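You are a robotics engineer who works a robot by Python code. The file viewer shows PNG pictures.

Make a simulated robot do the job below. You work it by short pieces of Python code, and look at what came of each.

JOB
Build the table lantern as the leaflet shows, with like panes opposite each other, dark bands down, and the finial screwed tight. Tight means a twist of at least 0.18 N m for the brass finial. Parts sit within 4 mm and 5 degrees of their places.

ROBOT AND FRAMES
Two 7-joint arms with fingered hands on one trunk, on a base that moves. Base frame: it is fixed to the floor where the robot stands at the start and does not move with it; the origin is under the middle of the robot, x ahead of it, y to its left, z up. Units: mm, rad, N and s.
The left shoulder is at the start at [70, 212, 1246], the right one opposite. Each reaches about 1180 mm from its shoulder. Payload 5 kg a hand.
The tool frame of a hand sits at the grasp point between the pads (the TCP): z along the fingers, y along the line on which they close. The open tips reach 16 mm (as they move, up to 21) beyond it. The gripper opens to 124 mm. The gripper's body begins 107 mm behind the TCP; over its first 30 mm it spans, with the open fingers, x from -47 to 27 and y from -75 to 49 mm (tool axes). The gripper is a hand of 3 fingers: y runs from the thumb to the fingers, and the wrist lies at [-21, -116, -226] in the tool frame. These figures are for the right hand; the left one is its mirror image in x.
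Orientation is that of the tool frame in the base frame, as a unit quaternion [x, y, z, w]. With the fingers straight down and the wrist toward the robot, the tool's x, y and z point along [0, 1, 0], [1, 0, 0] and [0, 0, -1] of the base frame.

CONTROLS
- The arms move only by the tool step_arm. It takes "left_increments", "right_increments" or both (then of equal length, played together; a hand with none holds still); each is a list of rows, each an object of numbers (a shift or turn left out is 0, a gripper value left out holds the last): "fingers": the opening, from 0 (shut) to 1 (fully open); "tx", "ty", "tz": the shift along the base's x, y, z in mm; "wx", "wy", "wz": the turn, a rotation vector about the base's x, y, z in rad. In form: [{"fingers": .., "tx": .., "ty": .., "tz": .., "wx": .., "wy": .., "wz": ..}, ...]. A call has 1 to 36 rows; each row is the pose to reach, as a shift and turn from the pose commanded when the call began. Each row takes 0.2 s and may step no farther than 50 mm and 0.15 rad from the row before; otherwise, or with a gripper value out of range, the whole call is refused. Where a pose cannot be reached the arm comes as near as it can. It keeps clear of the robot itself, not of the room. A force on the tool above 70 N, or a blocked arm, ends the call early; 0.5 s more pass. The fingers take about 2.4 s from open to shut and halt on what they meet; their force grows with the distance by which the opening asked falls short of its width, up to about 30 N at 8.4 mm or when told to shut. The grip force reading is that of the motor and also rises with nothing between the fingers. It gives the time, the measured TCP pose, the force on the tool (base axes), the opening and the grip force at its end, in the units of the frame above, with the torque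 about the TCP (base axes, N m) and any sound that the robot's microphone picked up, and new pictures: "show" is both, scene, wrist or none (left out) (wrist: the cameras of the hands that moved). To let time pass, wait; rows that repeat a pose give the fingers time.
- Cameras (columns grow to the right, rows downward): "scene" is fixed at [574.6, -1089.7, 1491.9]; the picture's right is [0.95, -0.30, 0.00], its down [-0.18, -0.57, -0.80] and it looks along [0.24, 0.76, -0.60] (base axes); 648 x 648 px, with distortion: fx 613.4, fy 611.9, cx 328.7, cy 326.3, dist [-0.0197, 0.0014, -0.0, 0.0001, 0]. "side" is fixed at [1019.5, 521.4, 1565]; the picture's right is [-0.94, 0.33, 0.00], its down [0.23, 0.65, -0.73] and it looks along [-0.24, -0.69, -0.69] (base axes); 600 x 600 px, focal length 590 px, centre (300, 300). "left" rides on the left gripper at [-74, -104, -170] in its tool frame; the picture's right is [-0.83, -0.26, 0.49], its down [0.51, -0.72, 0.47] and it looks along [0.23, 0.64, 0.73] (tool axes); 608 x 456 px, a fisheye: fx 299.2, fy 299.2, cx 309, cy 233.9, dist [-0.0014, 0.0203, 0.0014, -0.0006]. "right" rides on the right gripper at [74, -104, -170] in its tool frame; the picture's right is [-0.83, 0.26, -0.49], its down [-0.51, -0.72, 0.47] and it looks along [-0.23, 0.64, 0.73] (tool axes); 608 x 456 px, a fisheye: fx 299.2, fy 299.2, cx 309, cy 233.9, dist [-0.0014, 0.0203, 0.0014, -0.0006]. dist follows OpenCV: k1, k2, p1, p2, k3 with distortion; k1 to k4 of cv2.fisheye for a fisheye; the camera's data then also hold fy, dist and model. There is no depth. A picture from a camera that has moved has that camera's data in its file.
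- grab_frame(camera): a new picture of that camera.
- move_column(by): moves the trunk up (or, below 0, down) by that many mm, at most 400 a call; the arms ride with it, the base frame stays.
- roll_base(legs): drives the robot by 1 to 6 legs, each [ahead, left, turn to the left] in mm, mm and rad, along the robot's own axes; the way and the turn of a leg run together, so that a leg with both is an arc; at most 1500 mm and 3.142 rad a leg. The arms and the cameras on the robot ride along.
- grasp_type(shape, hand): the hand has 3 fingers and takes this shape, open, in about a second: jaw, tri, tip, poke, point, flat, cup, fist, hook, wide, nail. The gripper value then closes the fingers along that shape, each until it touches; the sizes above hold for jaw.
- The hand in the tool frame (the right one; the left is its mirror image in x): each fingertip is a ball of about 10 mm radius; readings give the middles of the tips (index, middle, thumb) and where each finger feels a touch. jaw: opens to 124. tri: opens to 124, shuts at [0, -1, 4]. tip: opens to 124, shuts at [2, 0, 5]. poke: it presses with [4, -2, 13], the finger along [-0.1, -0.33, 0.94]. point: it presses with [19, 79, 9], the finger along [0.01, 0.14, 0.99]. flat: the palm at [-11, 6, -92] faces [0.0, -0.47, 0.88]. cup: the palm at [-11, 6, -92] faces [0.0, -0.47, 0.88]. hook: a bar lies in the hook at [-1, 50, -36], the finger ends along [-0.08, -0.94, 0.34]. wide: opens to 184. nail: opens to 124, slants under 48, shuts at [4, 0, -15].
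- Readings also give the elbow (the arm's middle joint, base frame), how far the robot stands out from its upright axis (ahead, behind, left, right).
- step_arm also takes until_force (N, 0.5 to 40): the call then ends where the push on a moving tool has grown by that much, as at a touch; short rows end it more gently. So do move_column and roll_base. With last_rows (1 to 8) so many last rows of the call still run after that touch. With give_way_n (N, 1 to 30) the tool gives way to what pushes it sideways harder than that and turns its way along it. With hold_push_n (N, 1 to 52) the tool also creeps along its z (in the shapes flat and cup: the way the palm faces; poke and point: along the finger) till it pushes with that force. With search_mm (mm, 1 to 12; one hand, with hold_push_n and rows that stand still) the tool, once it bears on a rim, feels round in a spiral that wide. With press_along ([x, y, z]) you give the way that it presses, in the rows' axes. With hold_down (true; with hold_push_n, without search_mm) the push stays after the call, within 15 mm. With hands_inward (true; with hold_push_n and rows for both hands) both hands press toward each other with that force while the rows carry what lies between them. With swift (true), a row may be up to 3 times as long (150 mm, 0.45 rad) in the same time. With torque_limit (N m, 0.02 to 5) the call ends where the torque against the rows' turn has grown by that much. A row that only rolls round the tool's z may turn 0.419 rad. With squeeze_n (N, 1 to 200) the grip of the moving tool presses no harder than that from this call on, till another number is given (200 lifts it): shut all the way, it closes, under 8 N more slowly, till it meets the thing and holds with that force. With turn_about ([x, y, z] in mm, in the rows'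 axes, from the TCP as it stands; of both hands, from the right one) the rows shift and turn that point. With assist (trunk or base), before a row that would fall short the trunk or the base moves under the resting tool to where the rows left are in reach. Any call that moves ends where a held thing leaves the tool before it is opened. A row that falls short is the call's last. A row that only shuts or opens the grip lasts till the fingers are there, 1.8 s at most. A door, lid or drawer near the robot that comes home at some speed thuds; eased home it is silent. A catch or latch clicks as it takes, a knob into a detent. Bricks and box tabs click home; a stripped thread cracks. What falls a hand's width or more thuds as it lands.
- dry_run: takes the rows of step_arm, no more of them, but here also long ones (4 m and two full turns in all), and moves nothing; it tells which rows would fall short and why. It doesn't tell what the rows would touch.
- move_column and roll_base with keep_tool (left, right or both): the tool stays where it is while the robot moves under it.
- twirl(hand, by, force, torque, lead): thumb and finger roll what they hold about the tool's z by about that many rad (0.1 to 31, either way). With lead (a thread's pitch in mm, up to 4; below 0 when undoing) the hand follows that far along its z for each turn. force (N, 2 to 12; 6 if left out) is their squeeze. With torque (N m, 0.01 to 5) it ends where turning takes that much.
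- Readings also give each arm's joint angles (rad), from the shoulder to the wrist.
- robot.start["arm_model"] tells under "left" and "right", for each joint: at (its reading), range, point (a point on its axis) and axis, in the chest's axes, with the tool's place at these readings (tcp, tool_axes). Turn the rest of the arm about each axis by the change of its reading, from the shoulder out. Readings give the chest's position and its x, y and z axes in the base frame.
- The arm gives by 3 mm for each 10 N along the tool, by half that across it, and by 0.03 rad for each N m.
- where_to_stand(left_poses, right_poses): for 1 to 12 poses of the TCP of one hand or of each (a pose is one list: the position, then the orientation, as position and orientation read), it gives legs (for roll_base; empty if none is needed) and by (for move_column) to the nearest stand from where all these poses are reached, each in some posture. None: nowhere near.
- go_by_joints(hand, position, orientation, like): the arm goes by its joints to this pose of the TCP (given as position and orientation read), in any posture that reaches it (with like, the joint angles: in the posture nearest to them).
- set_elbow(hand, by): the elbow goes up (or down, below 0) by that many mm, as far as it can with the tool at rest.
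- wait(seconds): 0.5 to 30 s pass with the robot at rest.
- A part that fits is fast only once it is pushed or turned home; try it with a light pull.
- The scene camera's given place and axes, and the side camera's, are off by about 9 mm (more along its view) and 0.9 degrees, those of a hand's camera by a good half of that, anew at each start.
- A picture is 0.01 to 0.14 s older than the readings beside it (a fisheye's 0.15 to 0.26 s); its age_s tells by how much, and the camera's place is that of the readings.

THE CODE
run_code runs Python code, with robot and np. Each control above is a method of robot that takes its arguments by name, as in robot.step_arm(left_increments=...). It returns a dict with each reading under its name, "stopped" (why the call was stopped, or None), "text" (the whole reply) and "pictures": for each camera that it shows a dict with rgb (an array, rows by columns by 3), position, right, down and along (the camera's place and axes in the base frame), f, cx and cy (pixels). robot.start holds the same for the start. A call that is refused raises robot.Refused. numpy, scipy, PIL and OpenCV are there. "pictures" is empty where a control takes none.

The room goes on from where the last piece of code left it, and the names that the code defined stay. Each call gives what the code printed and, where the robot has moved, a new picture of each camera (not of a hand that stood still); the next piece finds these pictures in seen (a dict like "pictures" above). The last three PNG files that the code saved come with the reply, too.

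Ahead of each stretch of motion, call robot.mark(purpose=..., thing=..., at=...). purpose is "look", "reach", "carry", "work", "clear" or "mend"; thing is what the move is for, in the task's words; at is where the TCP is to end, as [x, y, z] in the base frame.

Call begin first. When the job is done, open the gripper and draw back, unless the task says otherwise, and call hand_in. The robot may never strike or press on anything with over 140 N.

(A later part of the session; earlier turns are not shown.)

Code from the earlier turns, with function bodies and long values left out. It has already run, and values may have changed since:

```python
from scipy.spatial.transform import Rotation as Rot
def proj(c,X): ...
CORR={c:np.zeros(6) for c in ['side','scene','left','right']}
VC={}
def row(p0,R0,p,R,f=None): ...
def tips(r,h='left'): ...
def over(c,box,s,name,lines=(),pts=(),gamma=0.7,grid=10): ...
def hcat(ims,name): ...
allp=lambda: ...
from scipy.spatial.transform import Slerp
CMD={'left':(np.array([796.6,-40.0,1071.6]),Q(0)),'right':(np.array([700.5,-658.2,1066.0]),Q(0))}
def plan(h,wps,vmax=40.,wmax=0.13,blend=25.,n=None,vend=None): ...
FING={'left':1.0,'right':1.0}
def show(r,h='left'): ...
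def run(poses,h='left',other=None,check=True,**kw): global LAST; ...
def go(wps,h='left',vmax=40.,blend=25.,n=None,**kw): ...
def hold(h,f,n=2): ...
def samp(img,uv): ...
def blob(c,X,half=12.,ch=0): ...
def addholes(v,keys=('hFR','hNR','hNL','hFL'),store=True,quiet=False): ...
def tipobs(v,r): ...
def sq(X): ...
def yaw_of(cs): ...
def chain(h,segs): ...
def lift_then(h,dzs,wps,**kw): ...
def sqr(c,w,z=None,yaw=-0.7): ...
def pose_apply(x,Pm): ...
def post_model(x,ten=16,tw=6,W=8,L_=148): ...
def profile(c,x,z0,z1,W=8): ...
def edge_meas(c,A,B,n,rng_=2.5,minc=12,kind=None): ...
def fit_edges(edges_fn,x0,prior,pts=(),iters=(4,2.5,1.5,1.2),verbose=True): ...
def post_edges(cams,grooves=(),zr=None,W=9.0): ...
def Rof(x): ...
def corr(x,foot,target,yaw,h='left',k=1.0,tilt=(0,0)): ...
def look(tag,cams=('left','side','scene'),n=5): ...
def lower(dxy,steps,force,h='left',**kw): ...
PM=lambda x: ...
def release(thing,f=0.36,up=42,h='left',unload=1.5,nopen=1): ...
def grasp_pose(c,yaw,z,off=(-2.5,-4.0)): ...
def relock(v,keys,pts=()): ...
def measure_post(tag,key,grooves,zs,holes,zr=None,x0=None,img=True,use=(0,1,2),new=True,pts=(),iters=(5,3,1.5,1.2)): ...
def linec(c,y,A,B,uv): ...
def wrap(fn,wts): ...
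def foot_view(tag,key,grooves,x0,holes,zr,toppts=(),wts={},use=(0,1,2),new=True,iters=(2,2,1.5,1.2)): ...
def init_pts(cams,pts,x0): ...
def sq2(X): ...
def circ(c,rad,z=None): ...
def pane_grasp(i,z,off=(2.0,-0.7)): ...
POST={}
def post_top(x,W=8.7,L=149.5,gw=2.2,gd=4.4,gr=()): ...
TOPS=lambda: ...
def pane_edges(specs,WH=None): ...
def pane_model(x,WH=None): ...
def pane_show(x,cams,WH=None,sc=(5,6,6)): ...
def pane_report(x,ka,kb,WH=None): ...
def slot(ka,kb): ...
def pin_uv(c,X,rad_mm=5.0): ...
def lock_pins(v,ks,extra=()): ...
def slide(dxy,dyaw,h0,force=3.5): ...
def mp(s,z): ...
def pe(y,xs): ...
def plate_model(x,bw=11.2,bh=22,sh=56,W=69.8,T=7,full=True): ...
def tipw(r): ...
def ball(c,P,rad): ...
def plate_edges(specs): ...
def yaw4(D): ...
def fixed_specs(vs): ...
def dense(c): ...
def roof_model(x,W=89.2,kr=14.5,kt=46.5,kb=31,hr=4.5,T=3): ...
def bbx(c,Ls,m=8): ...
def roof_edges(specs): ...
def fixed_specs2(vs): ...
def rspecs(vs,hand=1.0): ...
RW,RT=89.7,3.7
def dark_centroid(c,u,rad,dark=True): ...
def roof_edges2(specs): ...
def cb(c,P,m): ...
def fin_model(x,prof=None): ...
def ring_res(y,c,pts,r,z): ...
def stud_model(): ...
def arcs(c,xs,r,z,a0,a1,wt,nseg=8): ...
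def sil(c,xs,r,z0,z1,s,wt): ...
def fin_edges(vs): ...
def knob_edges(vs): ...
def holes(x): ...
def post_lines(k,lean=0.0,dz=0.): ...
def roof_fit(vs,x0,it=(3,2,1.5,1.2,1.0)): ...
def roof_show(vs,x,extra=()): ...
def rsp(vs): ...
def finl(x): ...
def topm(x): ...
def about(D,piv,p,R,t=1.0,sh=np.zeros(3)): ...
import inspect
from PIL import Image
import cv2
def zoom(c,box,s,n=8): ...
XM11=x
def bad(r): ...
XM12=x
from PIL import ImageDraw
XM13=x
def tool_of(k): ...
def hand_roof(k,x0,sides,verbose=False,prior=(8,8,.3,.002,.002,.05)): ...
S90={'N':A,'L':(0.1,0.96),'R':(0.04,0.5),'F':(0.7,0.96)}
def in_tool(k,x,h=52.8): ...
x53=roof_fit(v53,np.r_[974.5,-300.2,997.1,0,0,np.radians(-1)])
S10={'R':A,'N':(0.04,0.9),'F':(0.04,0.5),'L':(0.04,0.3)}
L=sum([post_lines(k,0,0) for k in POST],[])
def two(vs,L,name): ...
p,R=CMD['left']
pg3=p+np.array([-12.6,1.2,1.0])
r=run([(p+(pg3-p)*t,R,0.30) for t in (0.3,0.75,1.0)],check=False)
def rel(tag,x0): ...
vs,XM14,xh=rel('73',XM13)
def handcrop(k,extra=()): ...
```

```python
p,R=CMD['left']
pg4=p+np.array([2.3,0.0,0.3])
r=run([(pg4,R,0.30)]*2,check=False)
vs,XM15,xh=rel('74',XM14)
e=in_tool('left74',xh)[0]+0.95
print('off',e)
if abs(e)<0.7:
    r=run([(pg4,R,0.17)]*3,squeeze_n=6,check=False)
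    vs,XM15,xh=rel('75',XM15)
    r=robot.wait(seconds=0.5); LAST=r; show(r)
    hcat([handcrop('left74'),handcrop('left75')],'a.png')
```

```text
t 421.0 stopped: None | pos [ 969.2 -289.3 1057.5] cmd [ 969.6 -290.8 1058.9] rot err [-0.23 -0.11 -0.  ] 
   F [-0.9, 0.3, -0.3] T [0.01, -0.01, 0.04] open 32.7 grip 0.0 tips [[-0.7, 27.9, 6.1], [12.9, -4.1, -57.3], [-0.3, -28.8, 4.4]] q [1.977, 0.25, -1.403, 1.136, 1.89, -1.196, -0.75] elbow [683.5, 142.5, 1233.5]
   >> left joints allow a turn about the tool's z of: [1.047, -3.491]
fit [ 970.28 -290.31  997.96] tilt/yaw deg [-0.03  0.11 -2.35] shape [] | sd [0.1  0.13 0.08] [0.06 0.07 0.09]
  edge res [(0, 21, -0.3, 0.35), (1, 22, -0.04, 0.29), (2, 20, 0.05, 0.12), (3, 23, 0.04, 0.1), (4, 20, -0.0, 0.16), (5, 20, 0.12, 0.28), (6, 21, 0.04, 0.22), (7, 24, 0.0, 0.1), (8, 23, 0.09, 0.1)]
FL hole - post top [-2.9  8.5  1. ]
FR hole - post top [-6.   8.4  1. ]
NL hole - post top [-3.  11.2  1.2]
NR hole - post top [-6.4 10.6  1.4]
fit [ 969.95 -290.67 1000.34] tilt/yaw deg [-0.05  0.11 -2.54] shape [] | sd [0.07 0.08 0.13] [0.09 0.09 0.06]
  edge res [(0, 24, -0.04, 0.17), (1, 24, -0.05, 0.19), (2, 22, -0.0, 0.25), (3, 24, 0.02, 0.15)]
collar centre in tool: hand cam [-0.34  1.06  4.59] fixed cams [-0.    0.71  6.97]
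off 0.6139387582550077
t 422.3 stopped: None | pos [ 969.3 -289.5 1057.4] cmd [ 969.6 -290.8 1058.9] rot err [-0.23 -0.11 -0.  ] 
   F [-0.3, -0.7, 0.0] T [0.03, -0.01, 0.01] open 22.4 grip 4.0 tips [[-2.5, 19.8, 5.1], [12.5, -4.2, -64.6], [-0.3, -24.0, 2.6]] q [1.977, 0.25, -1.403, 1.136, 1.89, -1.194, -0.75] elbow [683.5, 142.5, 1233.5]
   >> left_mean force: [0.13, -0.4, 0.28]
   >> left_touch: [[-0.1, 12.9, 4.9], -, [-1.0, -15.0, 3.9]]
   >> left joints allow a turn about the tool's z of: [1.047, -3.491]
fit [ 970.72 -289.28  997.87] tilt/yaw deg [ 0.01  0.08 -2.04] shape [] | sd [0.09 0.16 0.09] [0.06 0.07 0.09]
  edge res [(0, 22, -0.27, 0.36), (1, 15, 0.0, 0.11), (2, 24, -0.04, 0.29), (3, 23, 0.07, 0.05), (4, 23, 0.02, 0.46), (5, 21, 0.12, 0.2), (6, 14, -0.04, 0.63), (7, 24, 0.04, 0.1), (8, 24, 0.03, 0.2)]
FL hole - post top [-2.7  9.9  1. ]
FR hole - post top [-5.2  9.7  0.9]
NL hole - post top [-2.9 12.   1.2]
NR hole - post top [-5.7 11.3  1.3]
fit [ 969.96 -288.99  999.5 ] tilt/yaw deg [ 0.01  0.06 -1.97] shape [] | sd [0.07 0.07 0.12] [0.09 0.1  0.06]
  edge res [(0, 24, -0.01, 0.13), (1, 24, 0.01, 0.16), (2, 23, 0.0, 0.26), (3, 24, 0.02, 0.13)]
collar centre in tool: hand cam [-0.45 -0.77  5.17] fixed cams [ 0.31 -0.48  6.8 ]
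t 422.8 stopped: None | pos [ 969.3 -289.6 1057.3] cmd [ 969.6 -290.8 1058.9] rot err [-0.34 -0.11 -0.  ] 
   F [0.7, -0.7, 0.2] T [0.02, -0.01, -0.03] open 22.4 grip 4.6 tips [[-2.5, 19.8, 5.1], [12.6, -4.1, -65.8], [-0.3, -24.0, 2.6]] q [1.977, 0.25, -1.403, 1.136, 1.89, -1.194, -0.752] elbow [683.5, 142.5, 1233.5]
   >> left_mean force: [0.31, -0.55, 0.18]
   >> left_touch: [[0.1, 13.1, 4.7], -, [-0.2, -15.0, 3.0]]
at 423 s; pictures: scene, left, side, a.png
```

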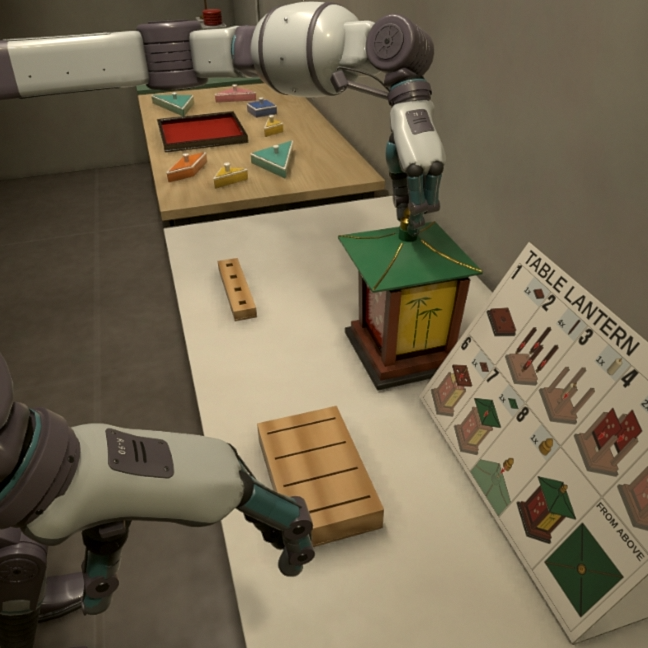

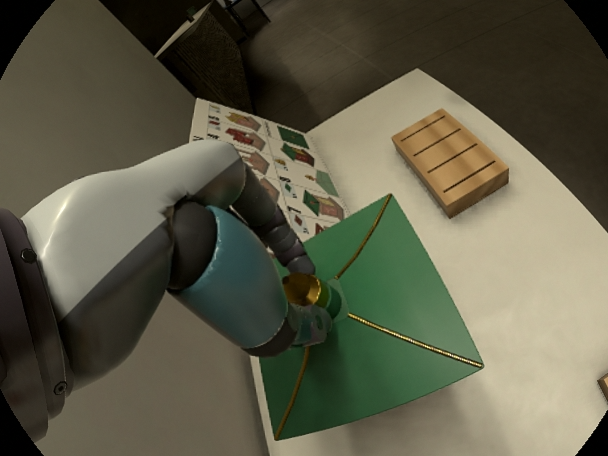

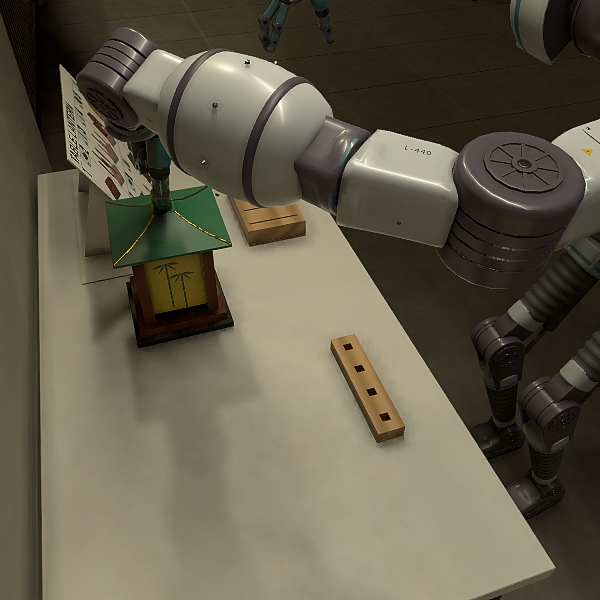

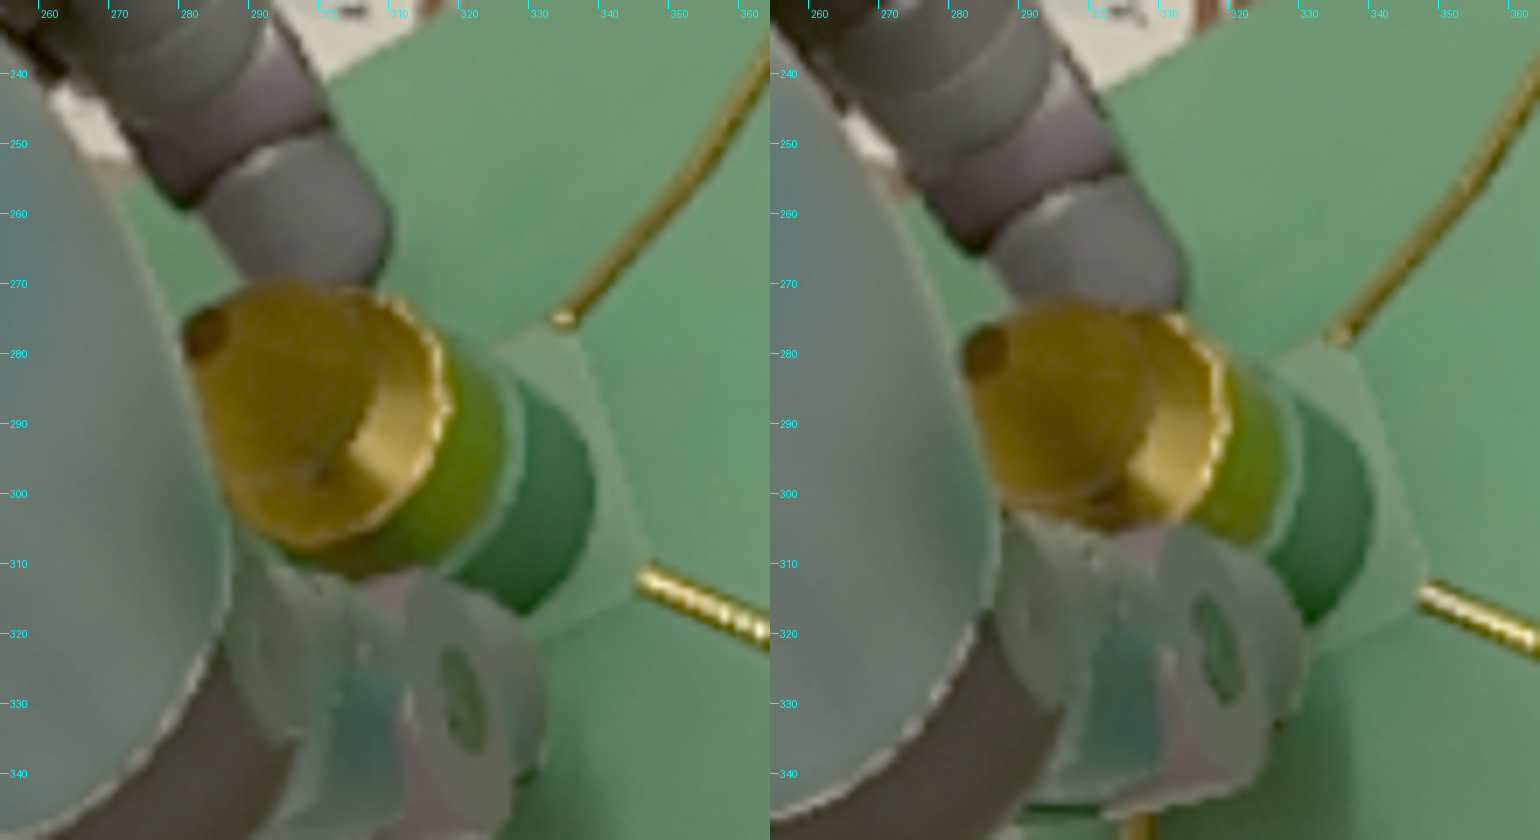

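```python
p,R=CMD['left']
r=run([(p,R,0.135)]*2,squeeze_n=7.9,check=False)
ok='left_touch' in r and r['left_opening']>19.5
if ok:
    H=holes(XM15); piv=(H['FL']+H['NL'])/2; ax=(H['FL']-H['NL']); ax[2]=0; ax/=np.linalg.norm(ax)
    D=Rot.from_rotvec(-np.radians(5.2)*ax)
    ps=[about(D,piv,p,R,t,sh=[1.0,-1.5,1.5])+(0.135,) for t in (0.1,0.3,0.55,0.8,0.95,1.0,1.0,1.0)]
    robot.mark(purpose='mend',thing='top plate with roof and finial',at=list(map(float,ps[-1][0])))
    r=run(ps)
    vs=look('76',n=6)
    x0=np.r_[about(D,piv,XM15[:3],Rot.identity(),1,[1,-1.5,0])[0],(D*Rof(XM15)).as_rotvec()]
    XM16=roof_fit(vs,x0,it=(3,2,1.5,1.2,1.0))
    roof_show(vs,XM16)
    over(vs[0],(150,130,520,456),3.2,'a.png',topm(XM16),[],0.55)
```

```text
t 423.8 stopped: None | pos [ 969.  -289.7 1058. ] cmd [ 969.6 -290.8 1058.9] rot err [-0.34 -0.11 -0.  ] 
   F [0.0, -0.6, 1.7] T [0.01, 0.0, 0.03] open 17.4 grip 3.1 tips [[-3.4, 13.7, 5.2], [13.2, -3.1, -69.9], [-1.0, -18.3, 3.1]] q [1.977, 0.25, -1.403, 1.136, 1.89, -1.194, -0.75] elbow [683.5, 142.5, 1233.5]
   >> left_mean force: [-0.44, -0.31, 0.84]
   >> left_touch: [[-1.4, 10.1, 5.6], -, [1.1, -13.8, 2.9]]
   >> left joints allow a turn about the tool's z of: [1.047, -3.491]
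at 424 s; pictures: scene, left, side
```

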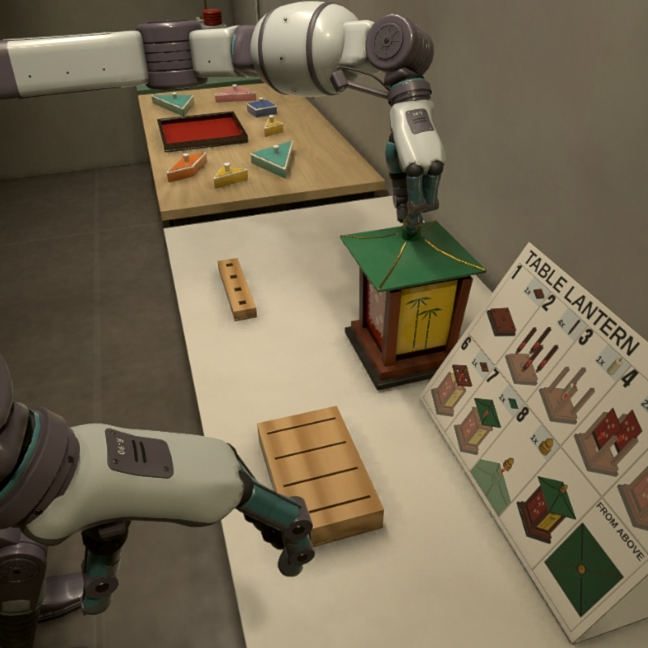

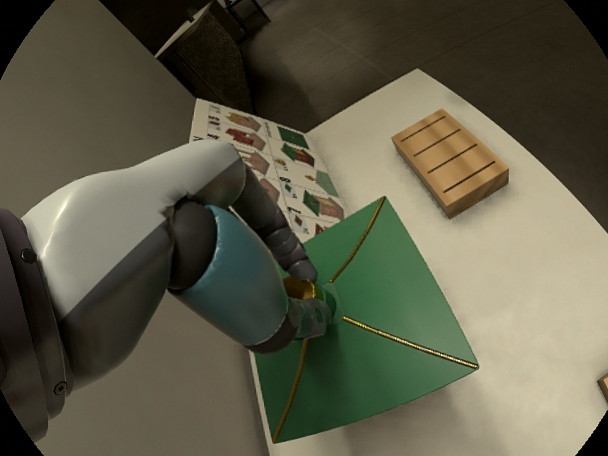

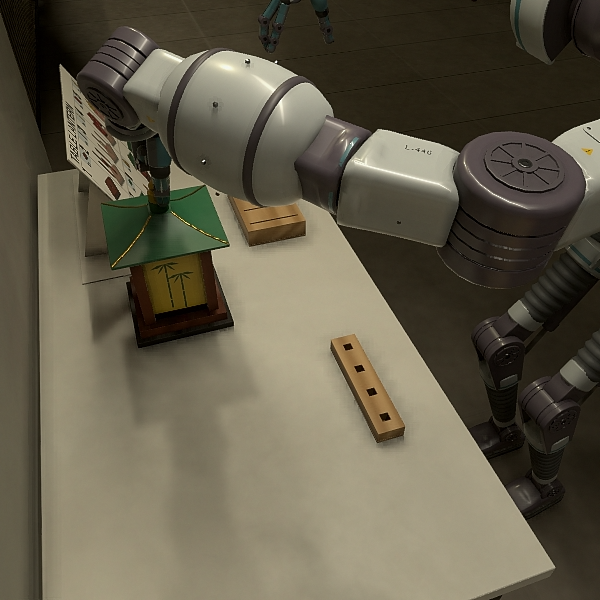

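```python
vs=look('76',n=8)
XM16=roof_fit(vs,XM15+[7,0,0,0,0,0.03],it=(6,4,3,2,1.5,1.2,1.0))
def unproj_plane(c,z,ctr,half=18,res=0.06):
    g=np.arange(-half,half,res); X,Y=np.meshgrid(g,g)
    Pw=np.c_[ctr[0]+X.ravel(),ctr[1]-Y.ravel(),np.full(X.size,z)]
    uv=proj(c,Pw).astype(np.float32)
    src=c['f32'] if 'f32' in c else c['rgb']
    im=cv2.remap(np.asarray(src,np.float32),uv[:,0].reshape(X.shape),uv[:,1].reshape(X.shape),cv2.INTER_CUBIC)
    return Image.fromarray((255*(im.clip(0,255)/255)**0.6).astype(np.uint8))
tiles=[]
for k,x0,S_ in (('left53',x53,S10),('left54',x53,S10),('left70',XM11,S90),('left71',XM12,S90),('left72',XM13,S90),('left74',XM14,S90),('left75',XM15,S90),('left76',XM16,S90)):
    xh=hand_roof(k,x0,S_,False,prior=(8,8,3,.002,.002,.05)); c_=pose_apply(xh,np.array([[0,0,46.2+13.3]]))[0]
    im=unproj_plane(VC[k],c_[2],c_,half=20,res=0.1); d=ImageDraw.Draw(im); d.text((3,3),k+' roof yaw %.1f'%np.degrees(xh[5]),fill=(255,255,255))
    d.line([(200,0),(200,400)],fill=(0,255,255)); d.line([(0,200),(400,200)],fill=(0,255,255)); tiles.append(im)
o=Image.new('RGB',(1600,800))
for i,t in enumerate(tiles): o.paste(t,(400*(i%4),400*(i//4)))
o.save('a.png'); print(in_tool('left76',xh))
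```

```text
fit [ 976.16 -291.22  997.95] tilt/yaw deg [ 0.72  0.02 -0.69] shape [] | sd [0.1  0.19 0.1 ] [0.08 0.09 0.1 ]
  edge res [(0, 22, -0.27, 0.23), (1, 8, -0.34, 0.85), (2, 24, -0.08, 0.16), (3, 24, 0.11, 0.11), (4, 19, 0.03, 0.15), (5, 23, 0.25, 0.35), (6, 14, -0.09, 0.37), (7, 24, 0.06, 0.1), (8, 23, 0.01, 0.25)]
FL hole - post top [1.5 9.4 1.8]
FR hole - post top [1.6 9.3 0.4]
NL hole - post top [1.2 8.9 1.9]
NR hole - post top [1.  8.2 0.6]
[ 4.36 -1.25  5.5 ]
at 424 s; pictures: a.png
```

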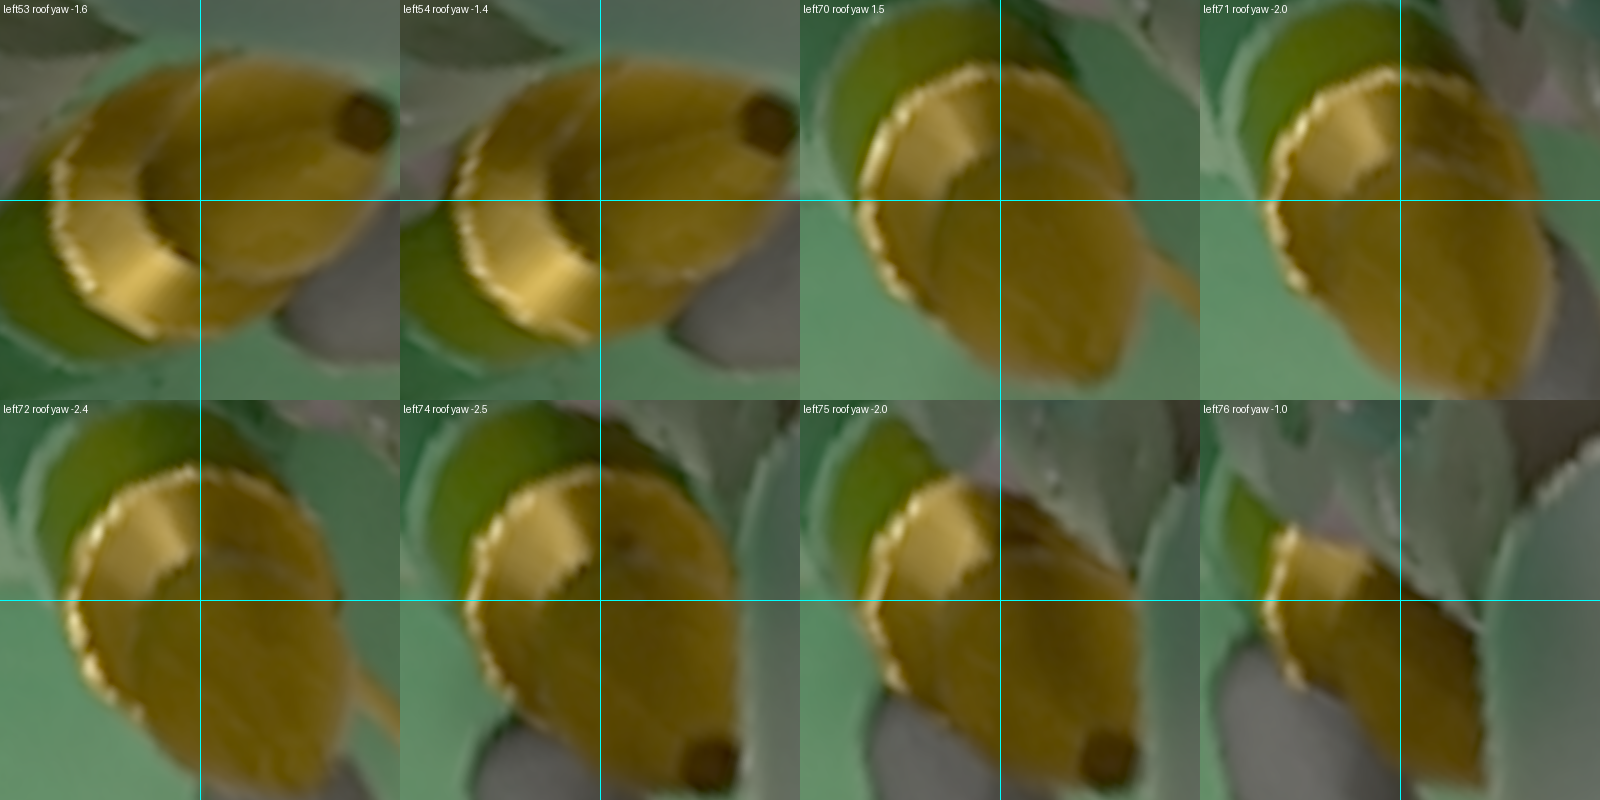

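```python
p,R=CMD['left']
r=run([(p+[0,0,d],R,FING['left']) for d in (2,3.5,3.5,3.5,3.5)],check=False)
vs=look('77',n=6)
XM17=roof_fit(vs,np.r_[976.2,-290,998,0,0,np.radians(-0.8)],it=(2,1.5,1.2,1.0))
xh=hand_roof('left77',XM17,S90,True,prior=(8,8,3,.002,.002,.05)); print(in_tool('left77',xh))
hcat([handcrop('left76'),handcrop('left77',[ball(vs[0],t,8) for t in tips(r)])],'a.png')
```

```text
t 425.3 stopped: None | pos [ 970.  -289.9 1060.3] cmd [ 969.6 -290.8 1062.4] rot err [-0.23 -0.11 -0.  ] 
   F [-0.7, -0.1, -0.7] T [-0.02, 0.0, 0.0] open 12.1 grip 0.4 tips [[-2.0, 14.8, 6.1], [13.4, -3.8, -58.7], [0.4, -19.5, 3.3]] q [1.979, 0.248, -1.401, 1.134, 1.89, -1.197, -0.749] elbow [682.1, 143.6, 1234.7]
   >> left_mean force: [-0.63, -0.67, -0.58]
   >> left_touch: [[-0.4, 9.9, 5.3], -, [3.2, -12.7, 3.6]]
   >> left joints allow a turn about the tool's z of: [1.047, -3.491]
fit [ 978.17 -291.79  998.15] tilt/yaw deg [ 0.92 -0.02 -0.4 ] shape [] | sd [0.1  0.15 0.09] [0.06 0.08 0.1 ]
  edge res [(0, 24, -0.23, 0.32), (1, 14, -0.12, 0.06), (2, 24, -0.01, 0.14), (3, 24, 0.09, 0.15), (4, 18, 0.07, 0.15), (5, 22, 0.26, 0.23), (6, 14, 0.06, 0.13), (7, 24, -0.0, 0.12), (8, 22, 0.0, 0.25)]
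FL hole - post top [3.2 9.2 2.2]
FR hole - post top [3.9 9.  0.4]
NL hole - post top [3.  8.1 2.2]
NR hole - post top [3.3 7.4 0.6]
fit [ 977.94 -289.33  998.54] tilt/yaw deg [-0.08  0.02 -0.48] shape [] | sd [0.07 0.08 0.14] [0.14 0.12 0.06]
  edge res [(0, 24, -0.04, 0.13), (1, 24, -0.0, 0.27), (2, 24, -0.02, 0.25), (3, 24, 0.05, 0.13)]
[ 6.78 -1.17  7.69]
at 425 s; pictures: scene, left, side, a.png
```

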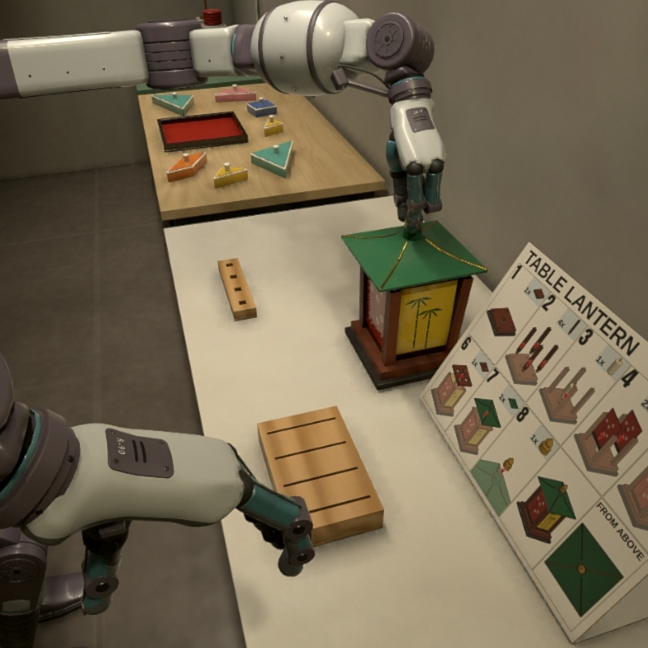

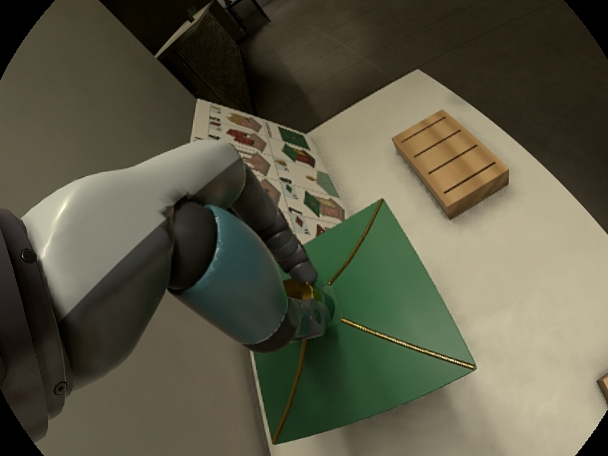

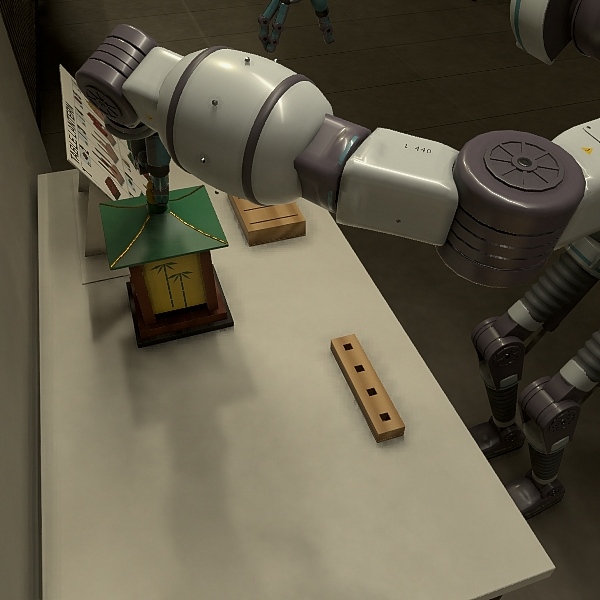

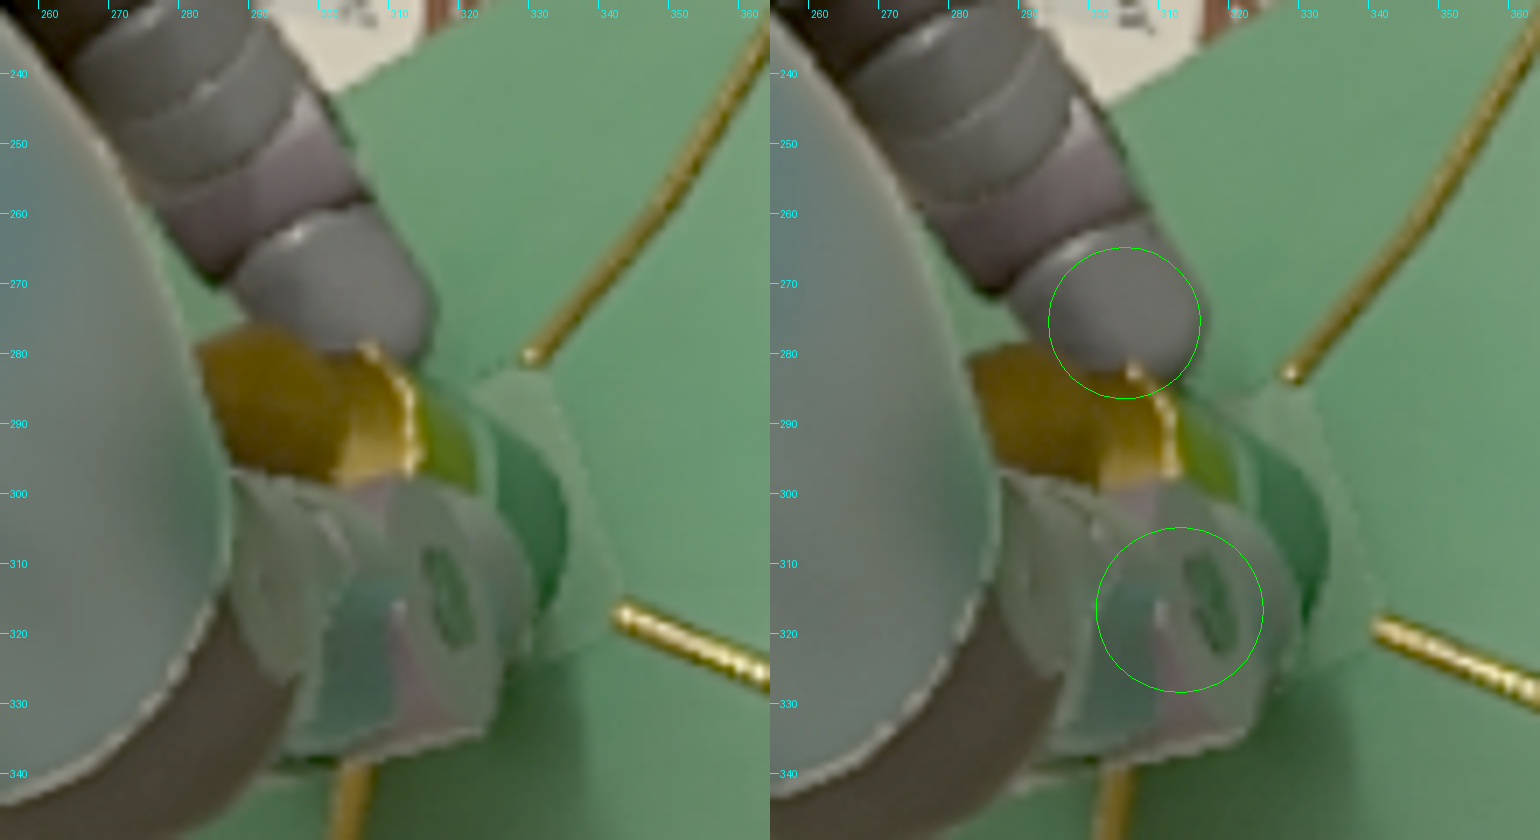

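```python
p,R=CMD['left']
pw=np.array([976.,-296.,1082.])
robot.mark(purpose='clear',thing='finial',at=list(map(float,pw)))
r=run([(p,R,0.22),(p+[1,0,1],R,0.31),(p+[3,0,4],R,0.40),(p+[5,-2,11],R,0.48),(pw+[0,1,-2],R,0.52),(pw,R,0.52)])
robot.mark(purpose='mend',thing='top plate with roof and finial',at=[955.,-400.,980.])
r=robot.grasp_type(shape='poke',hand='right'); LAST=r; FING['right']=1.0
show(r,'right')
print(robot.start['arm_model']['right'])
print({k:(v if k!='left' else v) for k,v in CORR.items()})
```

```text
t 427.9 stopped: None | pos [ 975.7 -296.3 1080.3] cmd [ 976. -296. 1082.] rot err [-0.23 -0.11 -0.  ] 
   F [-0.1, 0.7, 0.1] T [0.0, 0.01, -0.02] open 61.6 grip 0.0 tips [[-0.5, 41.0, 4.4], [13.3, -4.1, -56.5], [0.5, -43.2, 3.6]] q [2.0, 0.223, -1.384, 1.094, 1.895, -1.227, -0.754] elbow [684.9, 128.8, 1243.9]
   >> left joints allow a turn about the tool's z of: [0.873, -3.491]
t 429.5 stopped: None | pos [ 564.6 -789.4 1068.1] cmd [ 565. -790. 1066.] rot err [-0.08 -0.08  0.  ] 
   F [-0.3, -0.5, -0.9] T [-0.02, 0.0, -0.03] open 0.0 grip 0.2 tips [[5.7, -5.9, 0.8], [-12.4, -3.7, -50.5], [22.4, 4.9, -43.8]] q [0.538, 2.534, -0.972, 2.136, 0.689, 0.274, 1.388] elbow [201.1, -661.7, 1629.2]
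{'at': [0.32166, 2.56005, -0.52377, 2.18184, 0.83933, 0.0267, 1.54095], 'range': [[-1.15192, 2.96706], [-0.40143, 2.56563], [-2.56563, 2.56563], [0.03491, 2.51327], [-2.86234, 2.86234], [-2.00713, 2.00713], [-3.00197, 3.00197]], 'point': [[20.0, -128.0, 0.0], [20.0, -211.7, 0.0], [-17.9, -290.6, 113.8], [-73.8, -489.6, 379.7], [63.7, -518.2, 340.5], [332.7, -526.3, 207.2], [382.0, -526.3, 182.8]], 'axis': [[0.0, -1.0, 0.0], [-0.9487, 0.0, -0.3161], [-0.2642, -0.5494, 0.7927], [0.3241, 0.7236, 0.6094], [0.8956, -0.0272, -0.444], [0.4433, -0.03, 0.8959], [0.8963, -0.0005, -0.4435]], 'slides': [False, False, False, False, False, False, False], 'tcp': [537.4, -505.1, 57.7], 'tool_axes': [[0.0005, 1.0, -0.0001], [0.8936, -0.0004, 0.4489], [0.4489, -0.0003, -0.8936]]}
{'side': array([-5.14,  5.  ,  4.02, -0.  , -0.  ,  0.  ]), 'scene': array([  7.34, -10.85,  14.83,  -0.01,  -0.  ,  -0.01]), 'left': array([-0.55,  3.28,  2.52,  0.  , -0.  ,  0.  ]), 'right': array([-2.48, -1.47, -6.78, -0.  , -0.01,  0.01])}
at 429 s; pictures: scene, right, left, side
```

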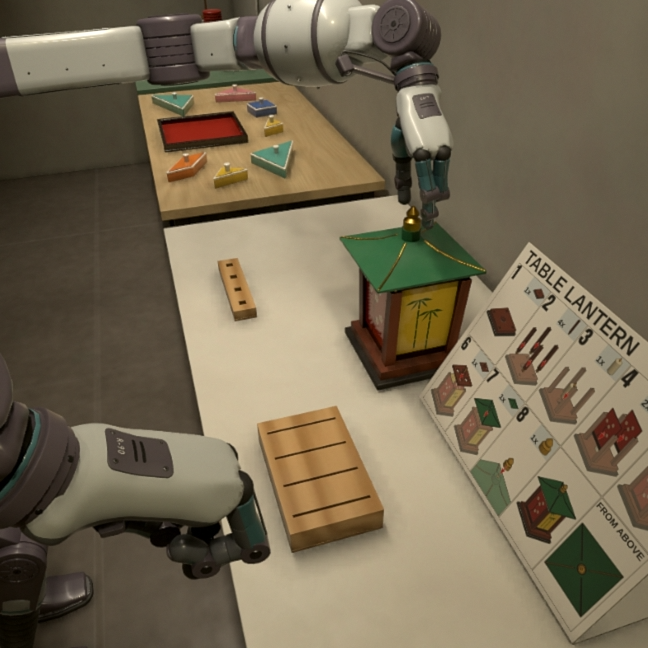

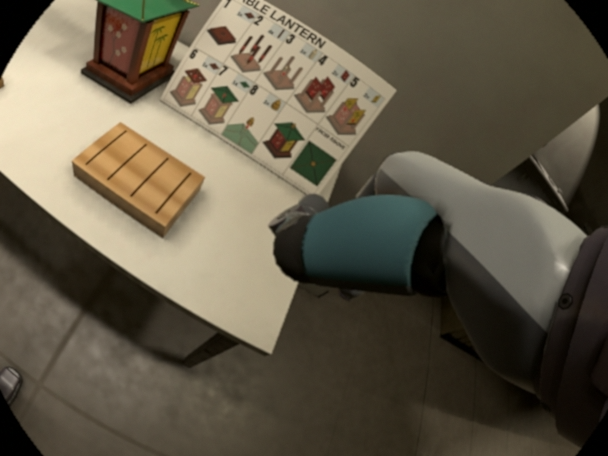

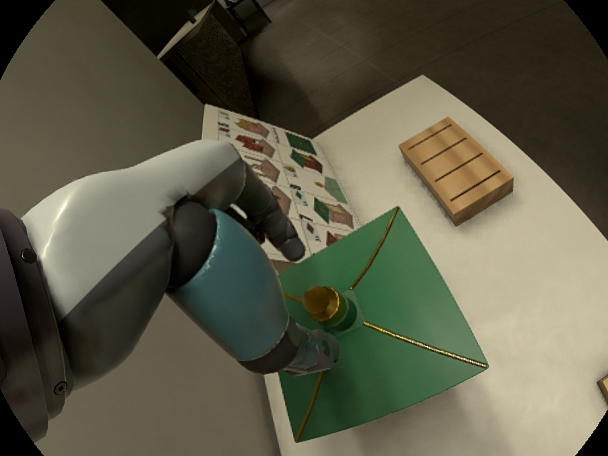

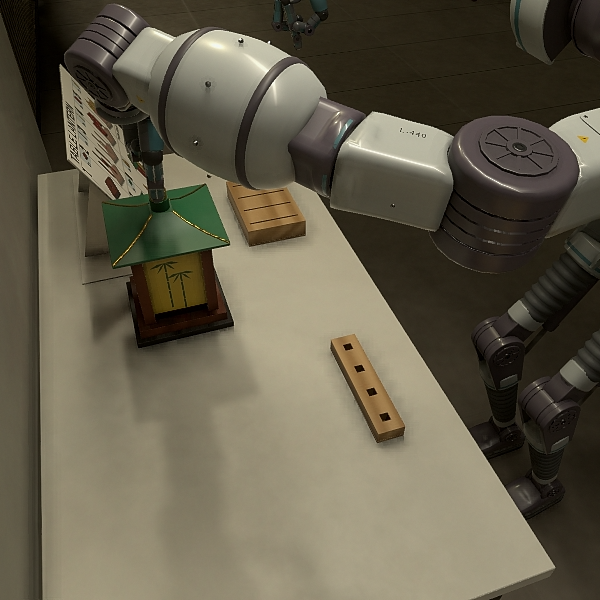

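```python
vs=look('78',n=6)
XM18=roof_fit(vs,np.r_[978,-290,998,0,0,np.radians(-0.4)],it=(2,1.5,1.2,1.0))
xh=hand_roof('left78',XM18,S90,True,prior=(8,8,3,.01,.01,.05))
TIPR=np.array([5.7,-5.9,0.8]); fdir=np.array([-0.1,-0.33,0.94]); fdir/=np.linalg.norm(fdir)
def poke_R(alpha,roll,up):
    a=np.radians(alpha); u=np.radians(up)
    fw=np.array([np.cos(a)*np.cos(u),np.sin(a)*np.cos(u),np.sin(u)])
    xt=np.array([1,0,0.])-fdir*fdir[0]; xt/=np.linalg.norm(xt)
    xw=np.array([0,0,1.])-fw*fw[2]; xw/=np.linalg.norm(xw)
    M=np.c_[fw,xw,np.cross(fw,xw)]@np.c_[fdir,xt,np.cross(fdir,xt)].T
    return Rot.from_rotvec(fw*np.radians(roll))*Rot.from_matrix(M)
def leaf_gap(P): return ((946+(P[...,2]-801)*0.57)-P[...,0])/np.hypot(1,0.57)
for al,ro,up in ((85,20,0),(85,30,0),(80,25,0),(90,25,0)):
    R=poke_R(al,ro,up); tip=np.array([953,-374,982.]); p=tip-R.apply(TIPR)
    print(al,ro,up,'z',R.apply([0,0,1]),'x',R.apply([1,0,0]))
    for n,q in dict(wrist=[-21,-116,-226],cam=[74,-104,-170],thumbtip=[22.4,4.9,-43.8],thumbside=[10,-69,-60],thumbside2=[25,-45,-40],dorsal=[8,52,-60],dorsal2=[-30,52,-50],dors3=[-37,49,-120]).items():
        P=p+R.apply(q); print('   ',n,P.round(),'leaflet gap',leaf_gap(P).round())
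```

```text
fit [ 974.35 -291.91  997.93] tilt/yaw deg [-0.27  0.11 -0.66] shape [] | sd [0.09 0.13 0.08] [0.06 0.07 0.09]
  edge res [(0, 22, -0.26, 0.22), (1, 24, -0.09, 0.43), (2, 24, -0.01, 0.13), (3, 24, 0.06, 0.05), (4, 20, 0.06, 0.39), (5, 22, 0.08, 0.35), (6, 21, 0.08, 0.29), (7, 24, -0.0, 0.14), (8, 23, 0.05, 0.18)]
FL hole - post top [-0.4  8.5  0.8]
FR hole - post top [-0.2  8.3  1.2]
NL hole - post top [-0.6  8.   1. ]
NR hole - post top [-0.8  7.3  1.6]
fit [ 971.42 -291.77  998.74] tilt/yaw deg [-0.5   0.08 -0.65] shape [] | sd [0.09 0.08 0.18] [0.22 0.28 0.07]
  edge res [(0, 24, -0.02, 0.14), (1, 24, -0.01, 0.16), (2, 24, -0.01, 0.19), (3, 24, 0.05, 0.11)]
85 20 0 z [ 0.42  0.91 -0.02] x [ 0.33 -0.13  0.93]
    wrist [ 755. -531. 1002.] leaflet gap 265.0
    cam [ 820. -498. 1085.] leaflet gap 250.0
    thumbtip [ 949. -421.  995.] leaflet gap 94.0
    thumbside [ 875. -404. 1010.] leaflet gap 165.0
    thumbside2 [ 909. -398. 1015.] leaflet gap 138.0
    dorsal [ 977. -453.  965.] leaflet gap 55.0
    dorsal2 [ 968. -439.  929.] leaflet gap 44.0
    dors3 [ 934. -500.  926.] leaflet gap 72.0
85 30 0 z [ 0.41  0.91 -0.08] x [ 0.49 -0.14  0.86]
    wrist [ 761. -532. 1033.] leaflet gap 275.0
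    cam [ 840. -499. 1104.] leaflet gap 242.0
    thumbtip [ 951. -421.  995.] leaflet gap 92.0
    thumbside [ 881. -405. 1022.] leaflet gap 166.0
    thumbside2 [ 915. -398. 1022.] leaflet gap 136.0
    dorsal [ 973. -452.  960.] leaflet gap 55.0
    dorsal2 [ 959. -438.  927.] leaflet gap 51.0
    dors3 [ 924. -499.  928.] leaflet gap 82.0
80 25 0 z [ 0.5   0.87 -0.05] x [ 0.4  -0.17  0.9 ]
    wrist [ 745. -514. 1018.] leaflet gap 282.0
    cam [ 819. -487. 1095.] leaflet gap 256.0
    thumbtip [ 946. -421.  995.] leaflet gap 96.0
    thumbside [ 876. -398. 1016.] leaflet gap 168.0
    thumbside2 [ 910. -394. 1018.] leaflet gap 139.0
    dorsal [ 968. -454.  963.] leaflet gap 61.0
    dorsal2 [ 958. -439.  928.] leaflet gap 52.0
    dors3 [ 918. -497.  927.] leaflet gap 86.0
90 25 0 z [ 0.34  0.94 -0.05] x [ 0.42 -0.1   0.9 ]
    wrist [ 772. -548. 1018.] leaflet gap 258.0
    cam [ 841. -509. 1095.] leaflet gap 237.0
    thumbtip [ 954. -421.  995.] leaflet gap 89.0
    thumbside [ 881. -411. 1016.] leaflet gap 163.0
    thumbside2 [ 914. -401. 1018.] leaflet gap 135.0
    dorsal [ 982. -450.  963.] leaflet gap 49.0
    dorsal2 [ 969. -437.  928.] leaflet gap 42.0
    dors3 [ 940. -501.  927.] leaflet gap 67.0
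at 429 s; pictures: none, as the robot has not moved
```

```python
RP_=poke_R(88,22,0)
def tcpR(tip,R=None): R=R or RP_; return np.array(tip,float)-R.apply(TIPR)
p0,R0=CMD['right']
mid=Slerp([0,1],Rot.concatenate([R0,RP_]))(0.85)
path=plan('right',[(tcpR([880,-520,990],mid),mid),(tcpR([950,-445,978]),RP_),(tcpR([953,-402,978]),RP_)],vmax=40,wmax=0.13,blend=35)
print(len(path),np.degrees((RP_*R0.inv()).magnitude()))
rows_=[row(p0,R0,q,S_) for q,S_,f in path]
d=robot.dry_run(right_increments=rows_); print(d['text'])
box=np.array([[a,b,c] for a in(-37,30) for b in(-69,52) for c in(-159,-30)]+[[-21,-116,-226],[74,-104,-170],[4,-2,13]])
for q,S_,f in path[::2]+path[-1:]:
    P=q+S_.apply(box); print(q.round(),'zmin',P[:,2].min().round(),'leaf',leaf_gap(P).min().round(),'ymax',P[:,1].max().round(),'wrist',P[8].round())
```

```text
17 96.47941263917025
every row is in reach
right fingertips at the last pose, as now bent (base frame): [[952.0, -402.0, 979.0], [927.0, -448.0, 963.0], [951.0, -449.0, 992.0]]
[ 575. -782. 1063.] zmin 1051.0 leaf 422.0 ymax -713.0 wrist [ 458. -810. 1288.]
[ 626. -739. 1050.] zmin 1038.0 leaf 369.0 ymax -700.0 wrist [ 506. -805. 1265.]
[ 682. -692. 1035.] zmin 1026.0 leaf 311.0 ymax -667.0 wrist [ 554. -795. 1231.]
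[ 738. -645. 1021.] zmin 1014.0 leaf 254.0 ymax -626.0 wrist [ 600. -778. 1189.]
[ 794. -598. 1006.] zmin 985.0 leaf 196.0 ymax -585.0 wrist [ 642. -753. 1140.]
[ 850. -551.  992.] zmin 957.0 leaf 138.0 ymax -538.0 wrist [ 683. -719. 1088.]
[ 904. -501.  979.] zmin 934.0 leaf 83.0 ymax -488.0 wrist [ 724. -670. 1040.]
[ 948. -441.  971.] zmin 919.0 leaf 40.0 ymax -428.0 wrist [ 758. -607. 1008.]
[ 956. -404.  971.] zmin 917.0 leaf 33.0 ymax -392.0 wrist [ 764. -569. 1004.]
[ 956. -404.  971.] zmin 917.0 leaf 33.0 ymax -392.0 wrist [ 764. -569. 1004.]
at 429 s; pictures: scene, side
```

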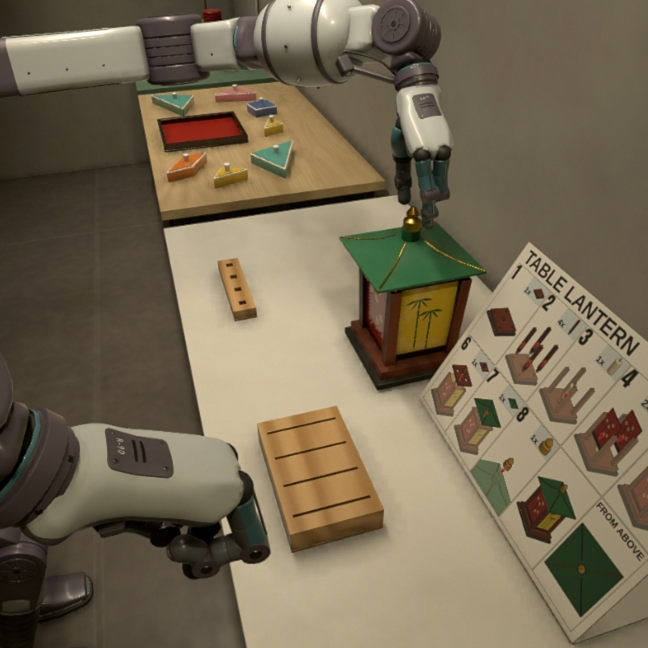

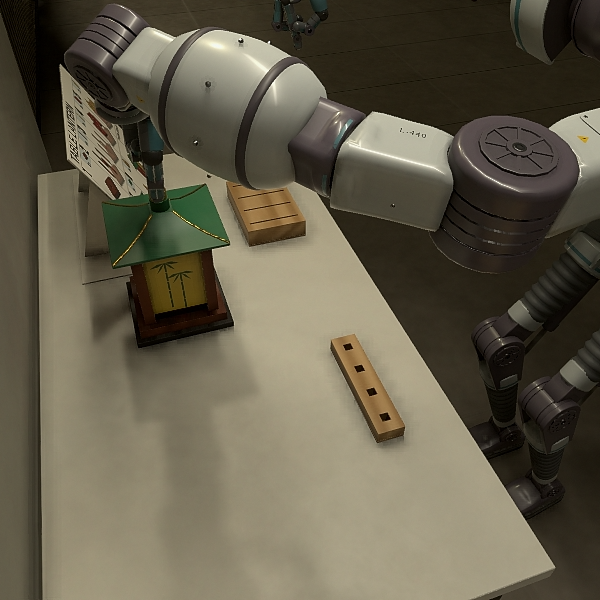

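```python
robot.mark(purpose='mend',thing='top plate with roof and finial',at=list(map(float,path[-1][0])))
path=plan('right',[(tcpR([880,-520,990],mid),mid),(tcpR([950,-445,978]),RP_),(tcpR([953,-402,978]),RP_)],vmax=34,wmax=0.11,blend=35)
r=run(path,'right'); show(r,'left')
vs=look('79',cams=('left','side','scene','right'),n=6)
T=tips(r,'right'); print(T)
ims=[over(c,cb(c,T[0],m),s,None,roof_model(XM18,W=RW,kr=15,kb=28.6,T=RT)+[ball(c,t,9) for t in T],[],0.55) for c,m,s in((vs[2],55,7),(vs[3],110,3.5))]
hcat(ims,'a.png')
```

```text
t 434.0 stopped: None | pos [ 954.4 -404.   970.2] cmd [ 955.61 -404.22  970.5 ] rot err [0.02 0.2  0.05] 
   F [0.8, 0.0, 0.4] T [0.03, 0.01, -0.02] open 0.0 grip 0.2 tips [[5.8, -8.3, 0.2], [-13.3, -4.3, -56.4], [23.0, 3.5, -44.1]] q [-0.784, 2.203, 0.527, 1.768, 1.866, 0.534, 1.712] elbow [505.5, -742.3, 1317.0]
   >> right joints allow a turn about the tool's z of: [0.349, -2.269]
t 434.0 stopped: None | pos [ 975.6 -296.4 1080.4] cmd [ 976. -296. 1082.] rot err [-0.23 -0.11 -0.  ] 
   F [-0.2, 0.3, -0.6] T [0.0, 0.04, 0.0] open 61.9 grip 0.1 tips [[-0.5, 41.0, 4.4], [13.3, -4.1, -56.5], [0.5, -43.2, 3.6]] q [2.016, 0.225, -1.407, 1.096, 1.916, -1.216, -0.756] elbow [682.8, 129.5, 1248.5]
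   >> right joints allow a turn about the tool's z of: [0.349, -2.269]
[[ 949.58 -401.49  978.75]
 [ 924.7  -453.22  961.74]
 [ 949.44 -448.71  991.7 ]]
at 434 s; pictures: scene, right, side, a.png
```

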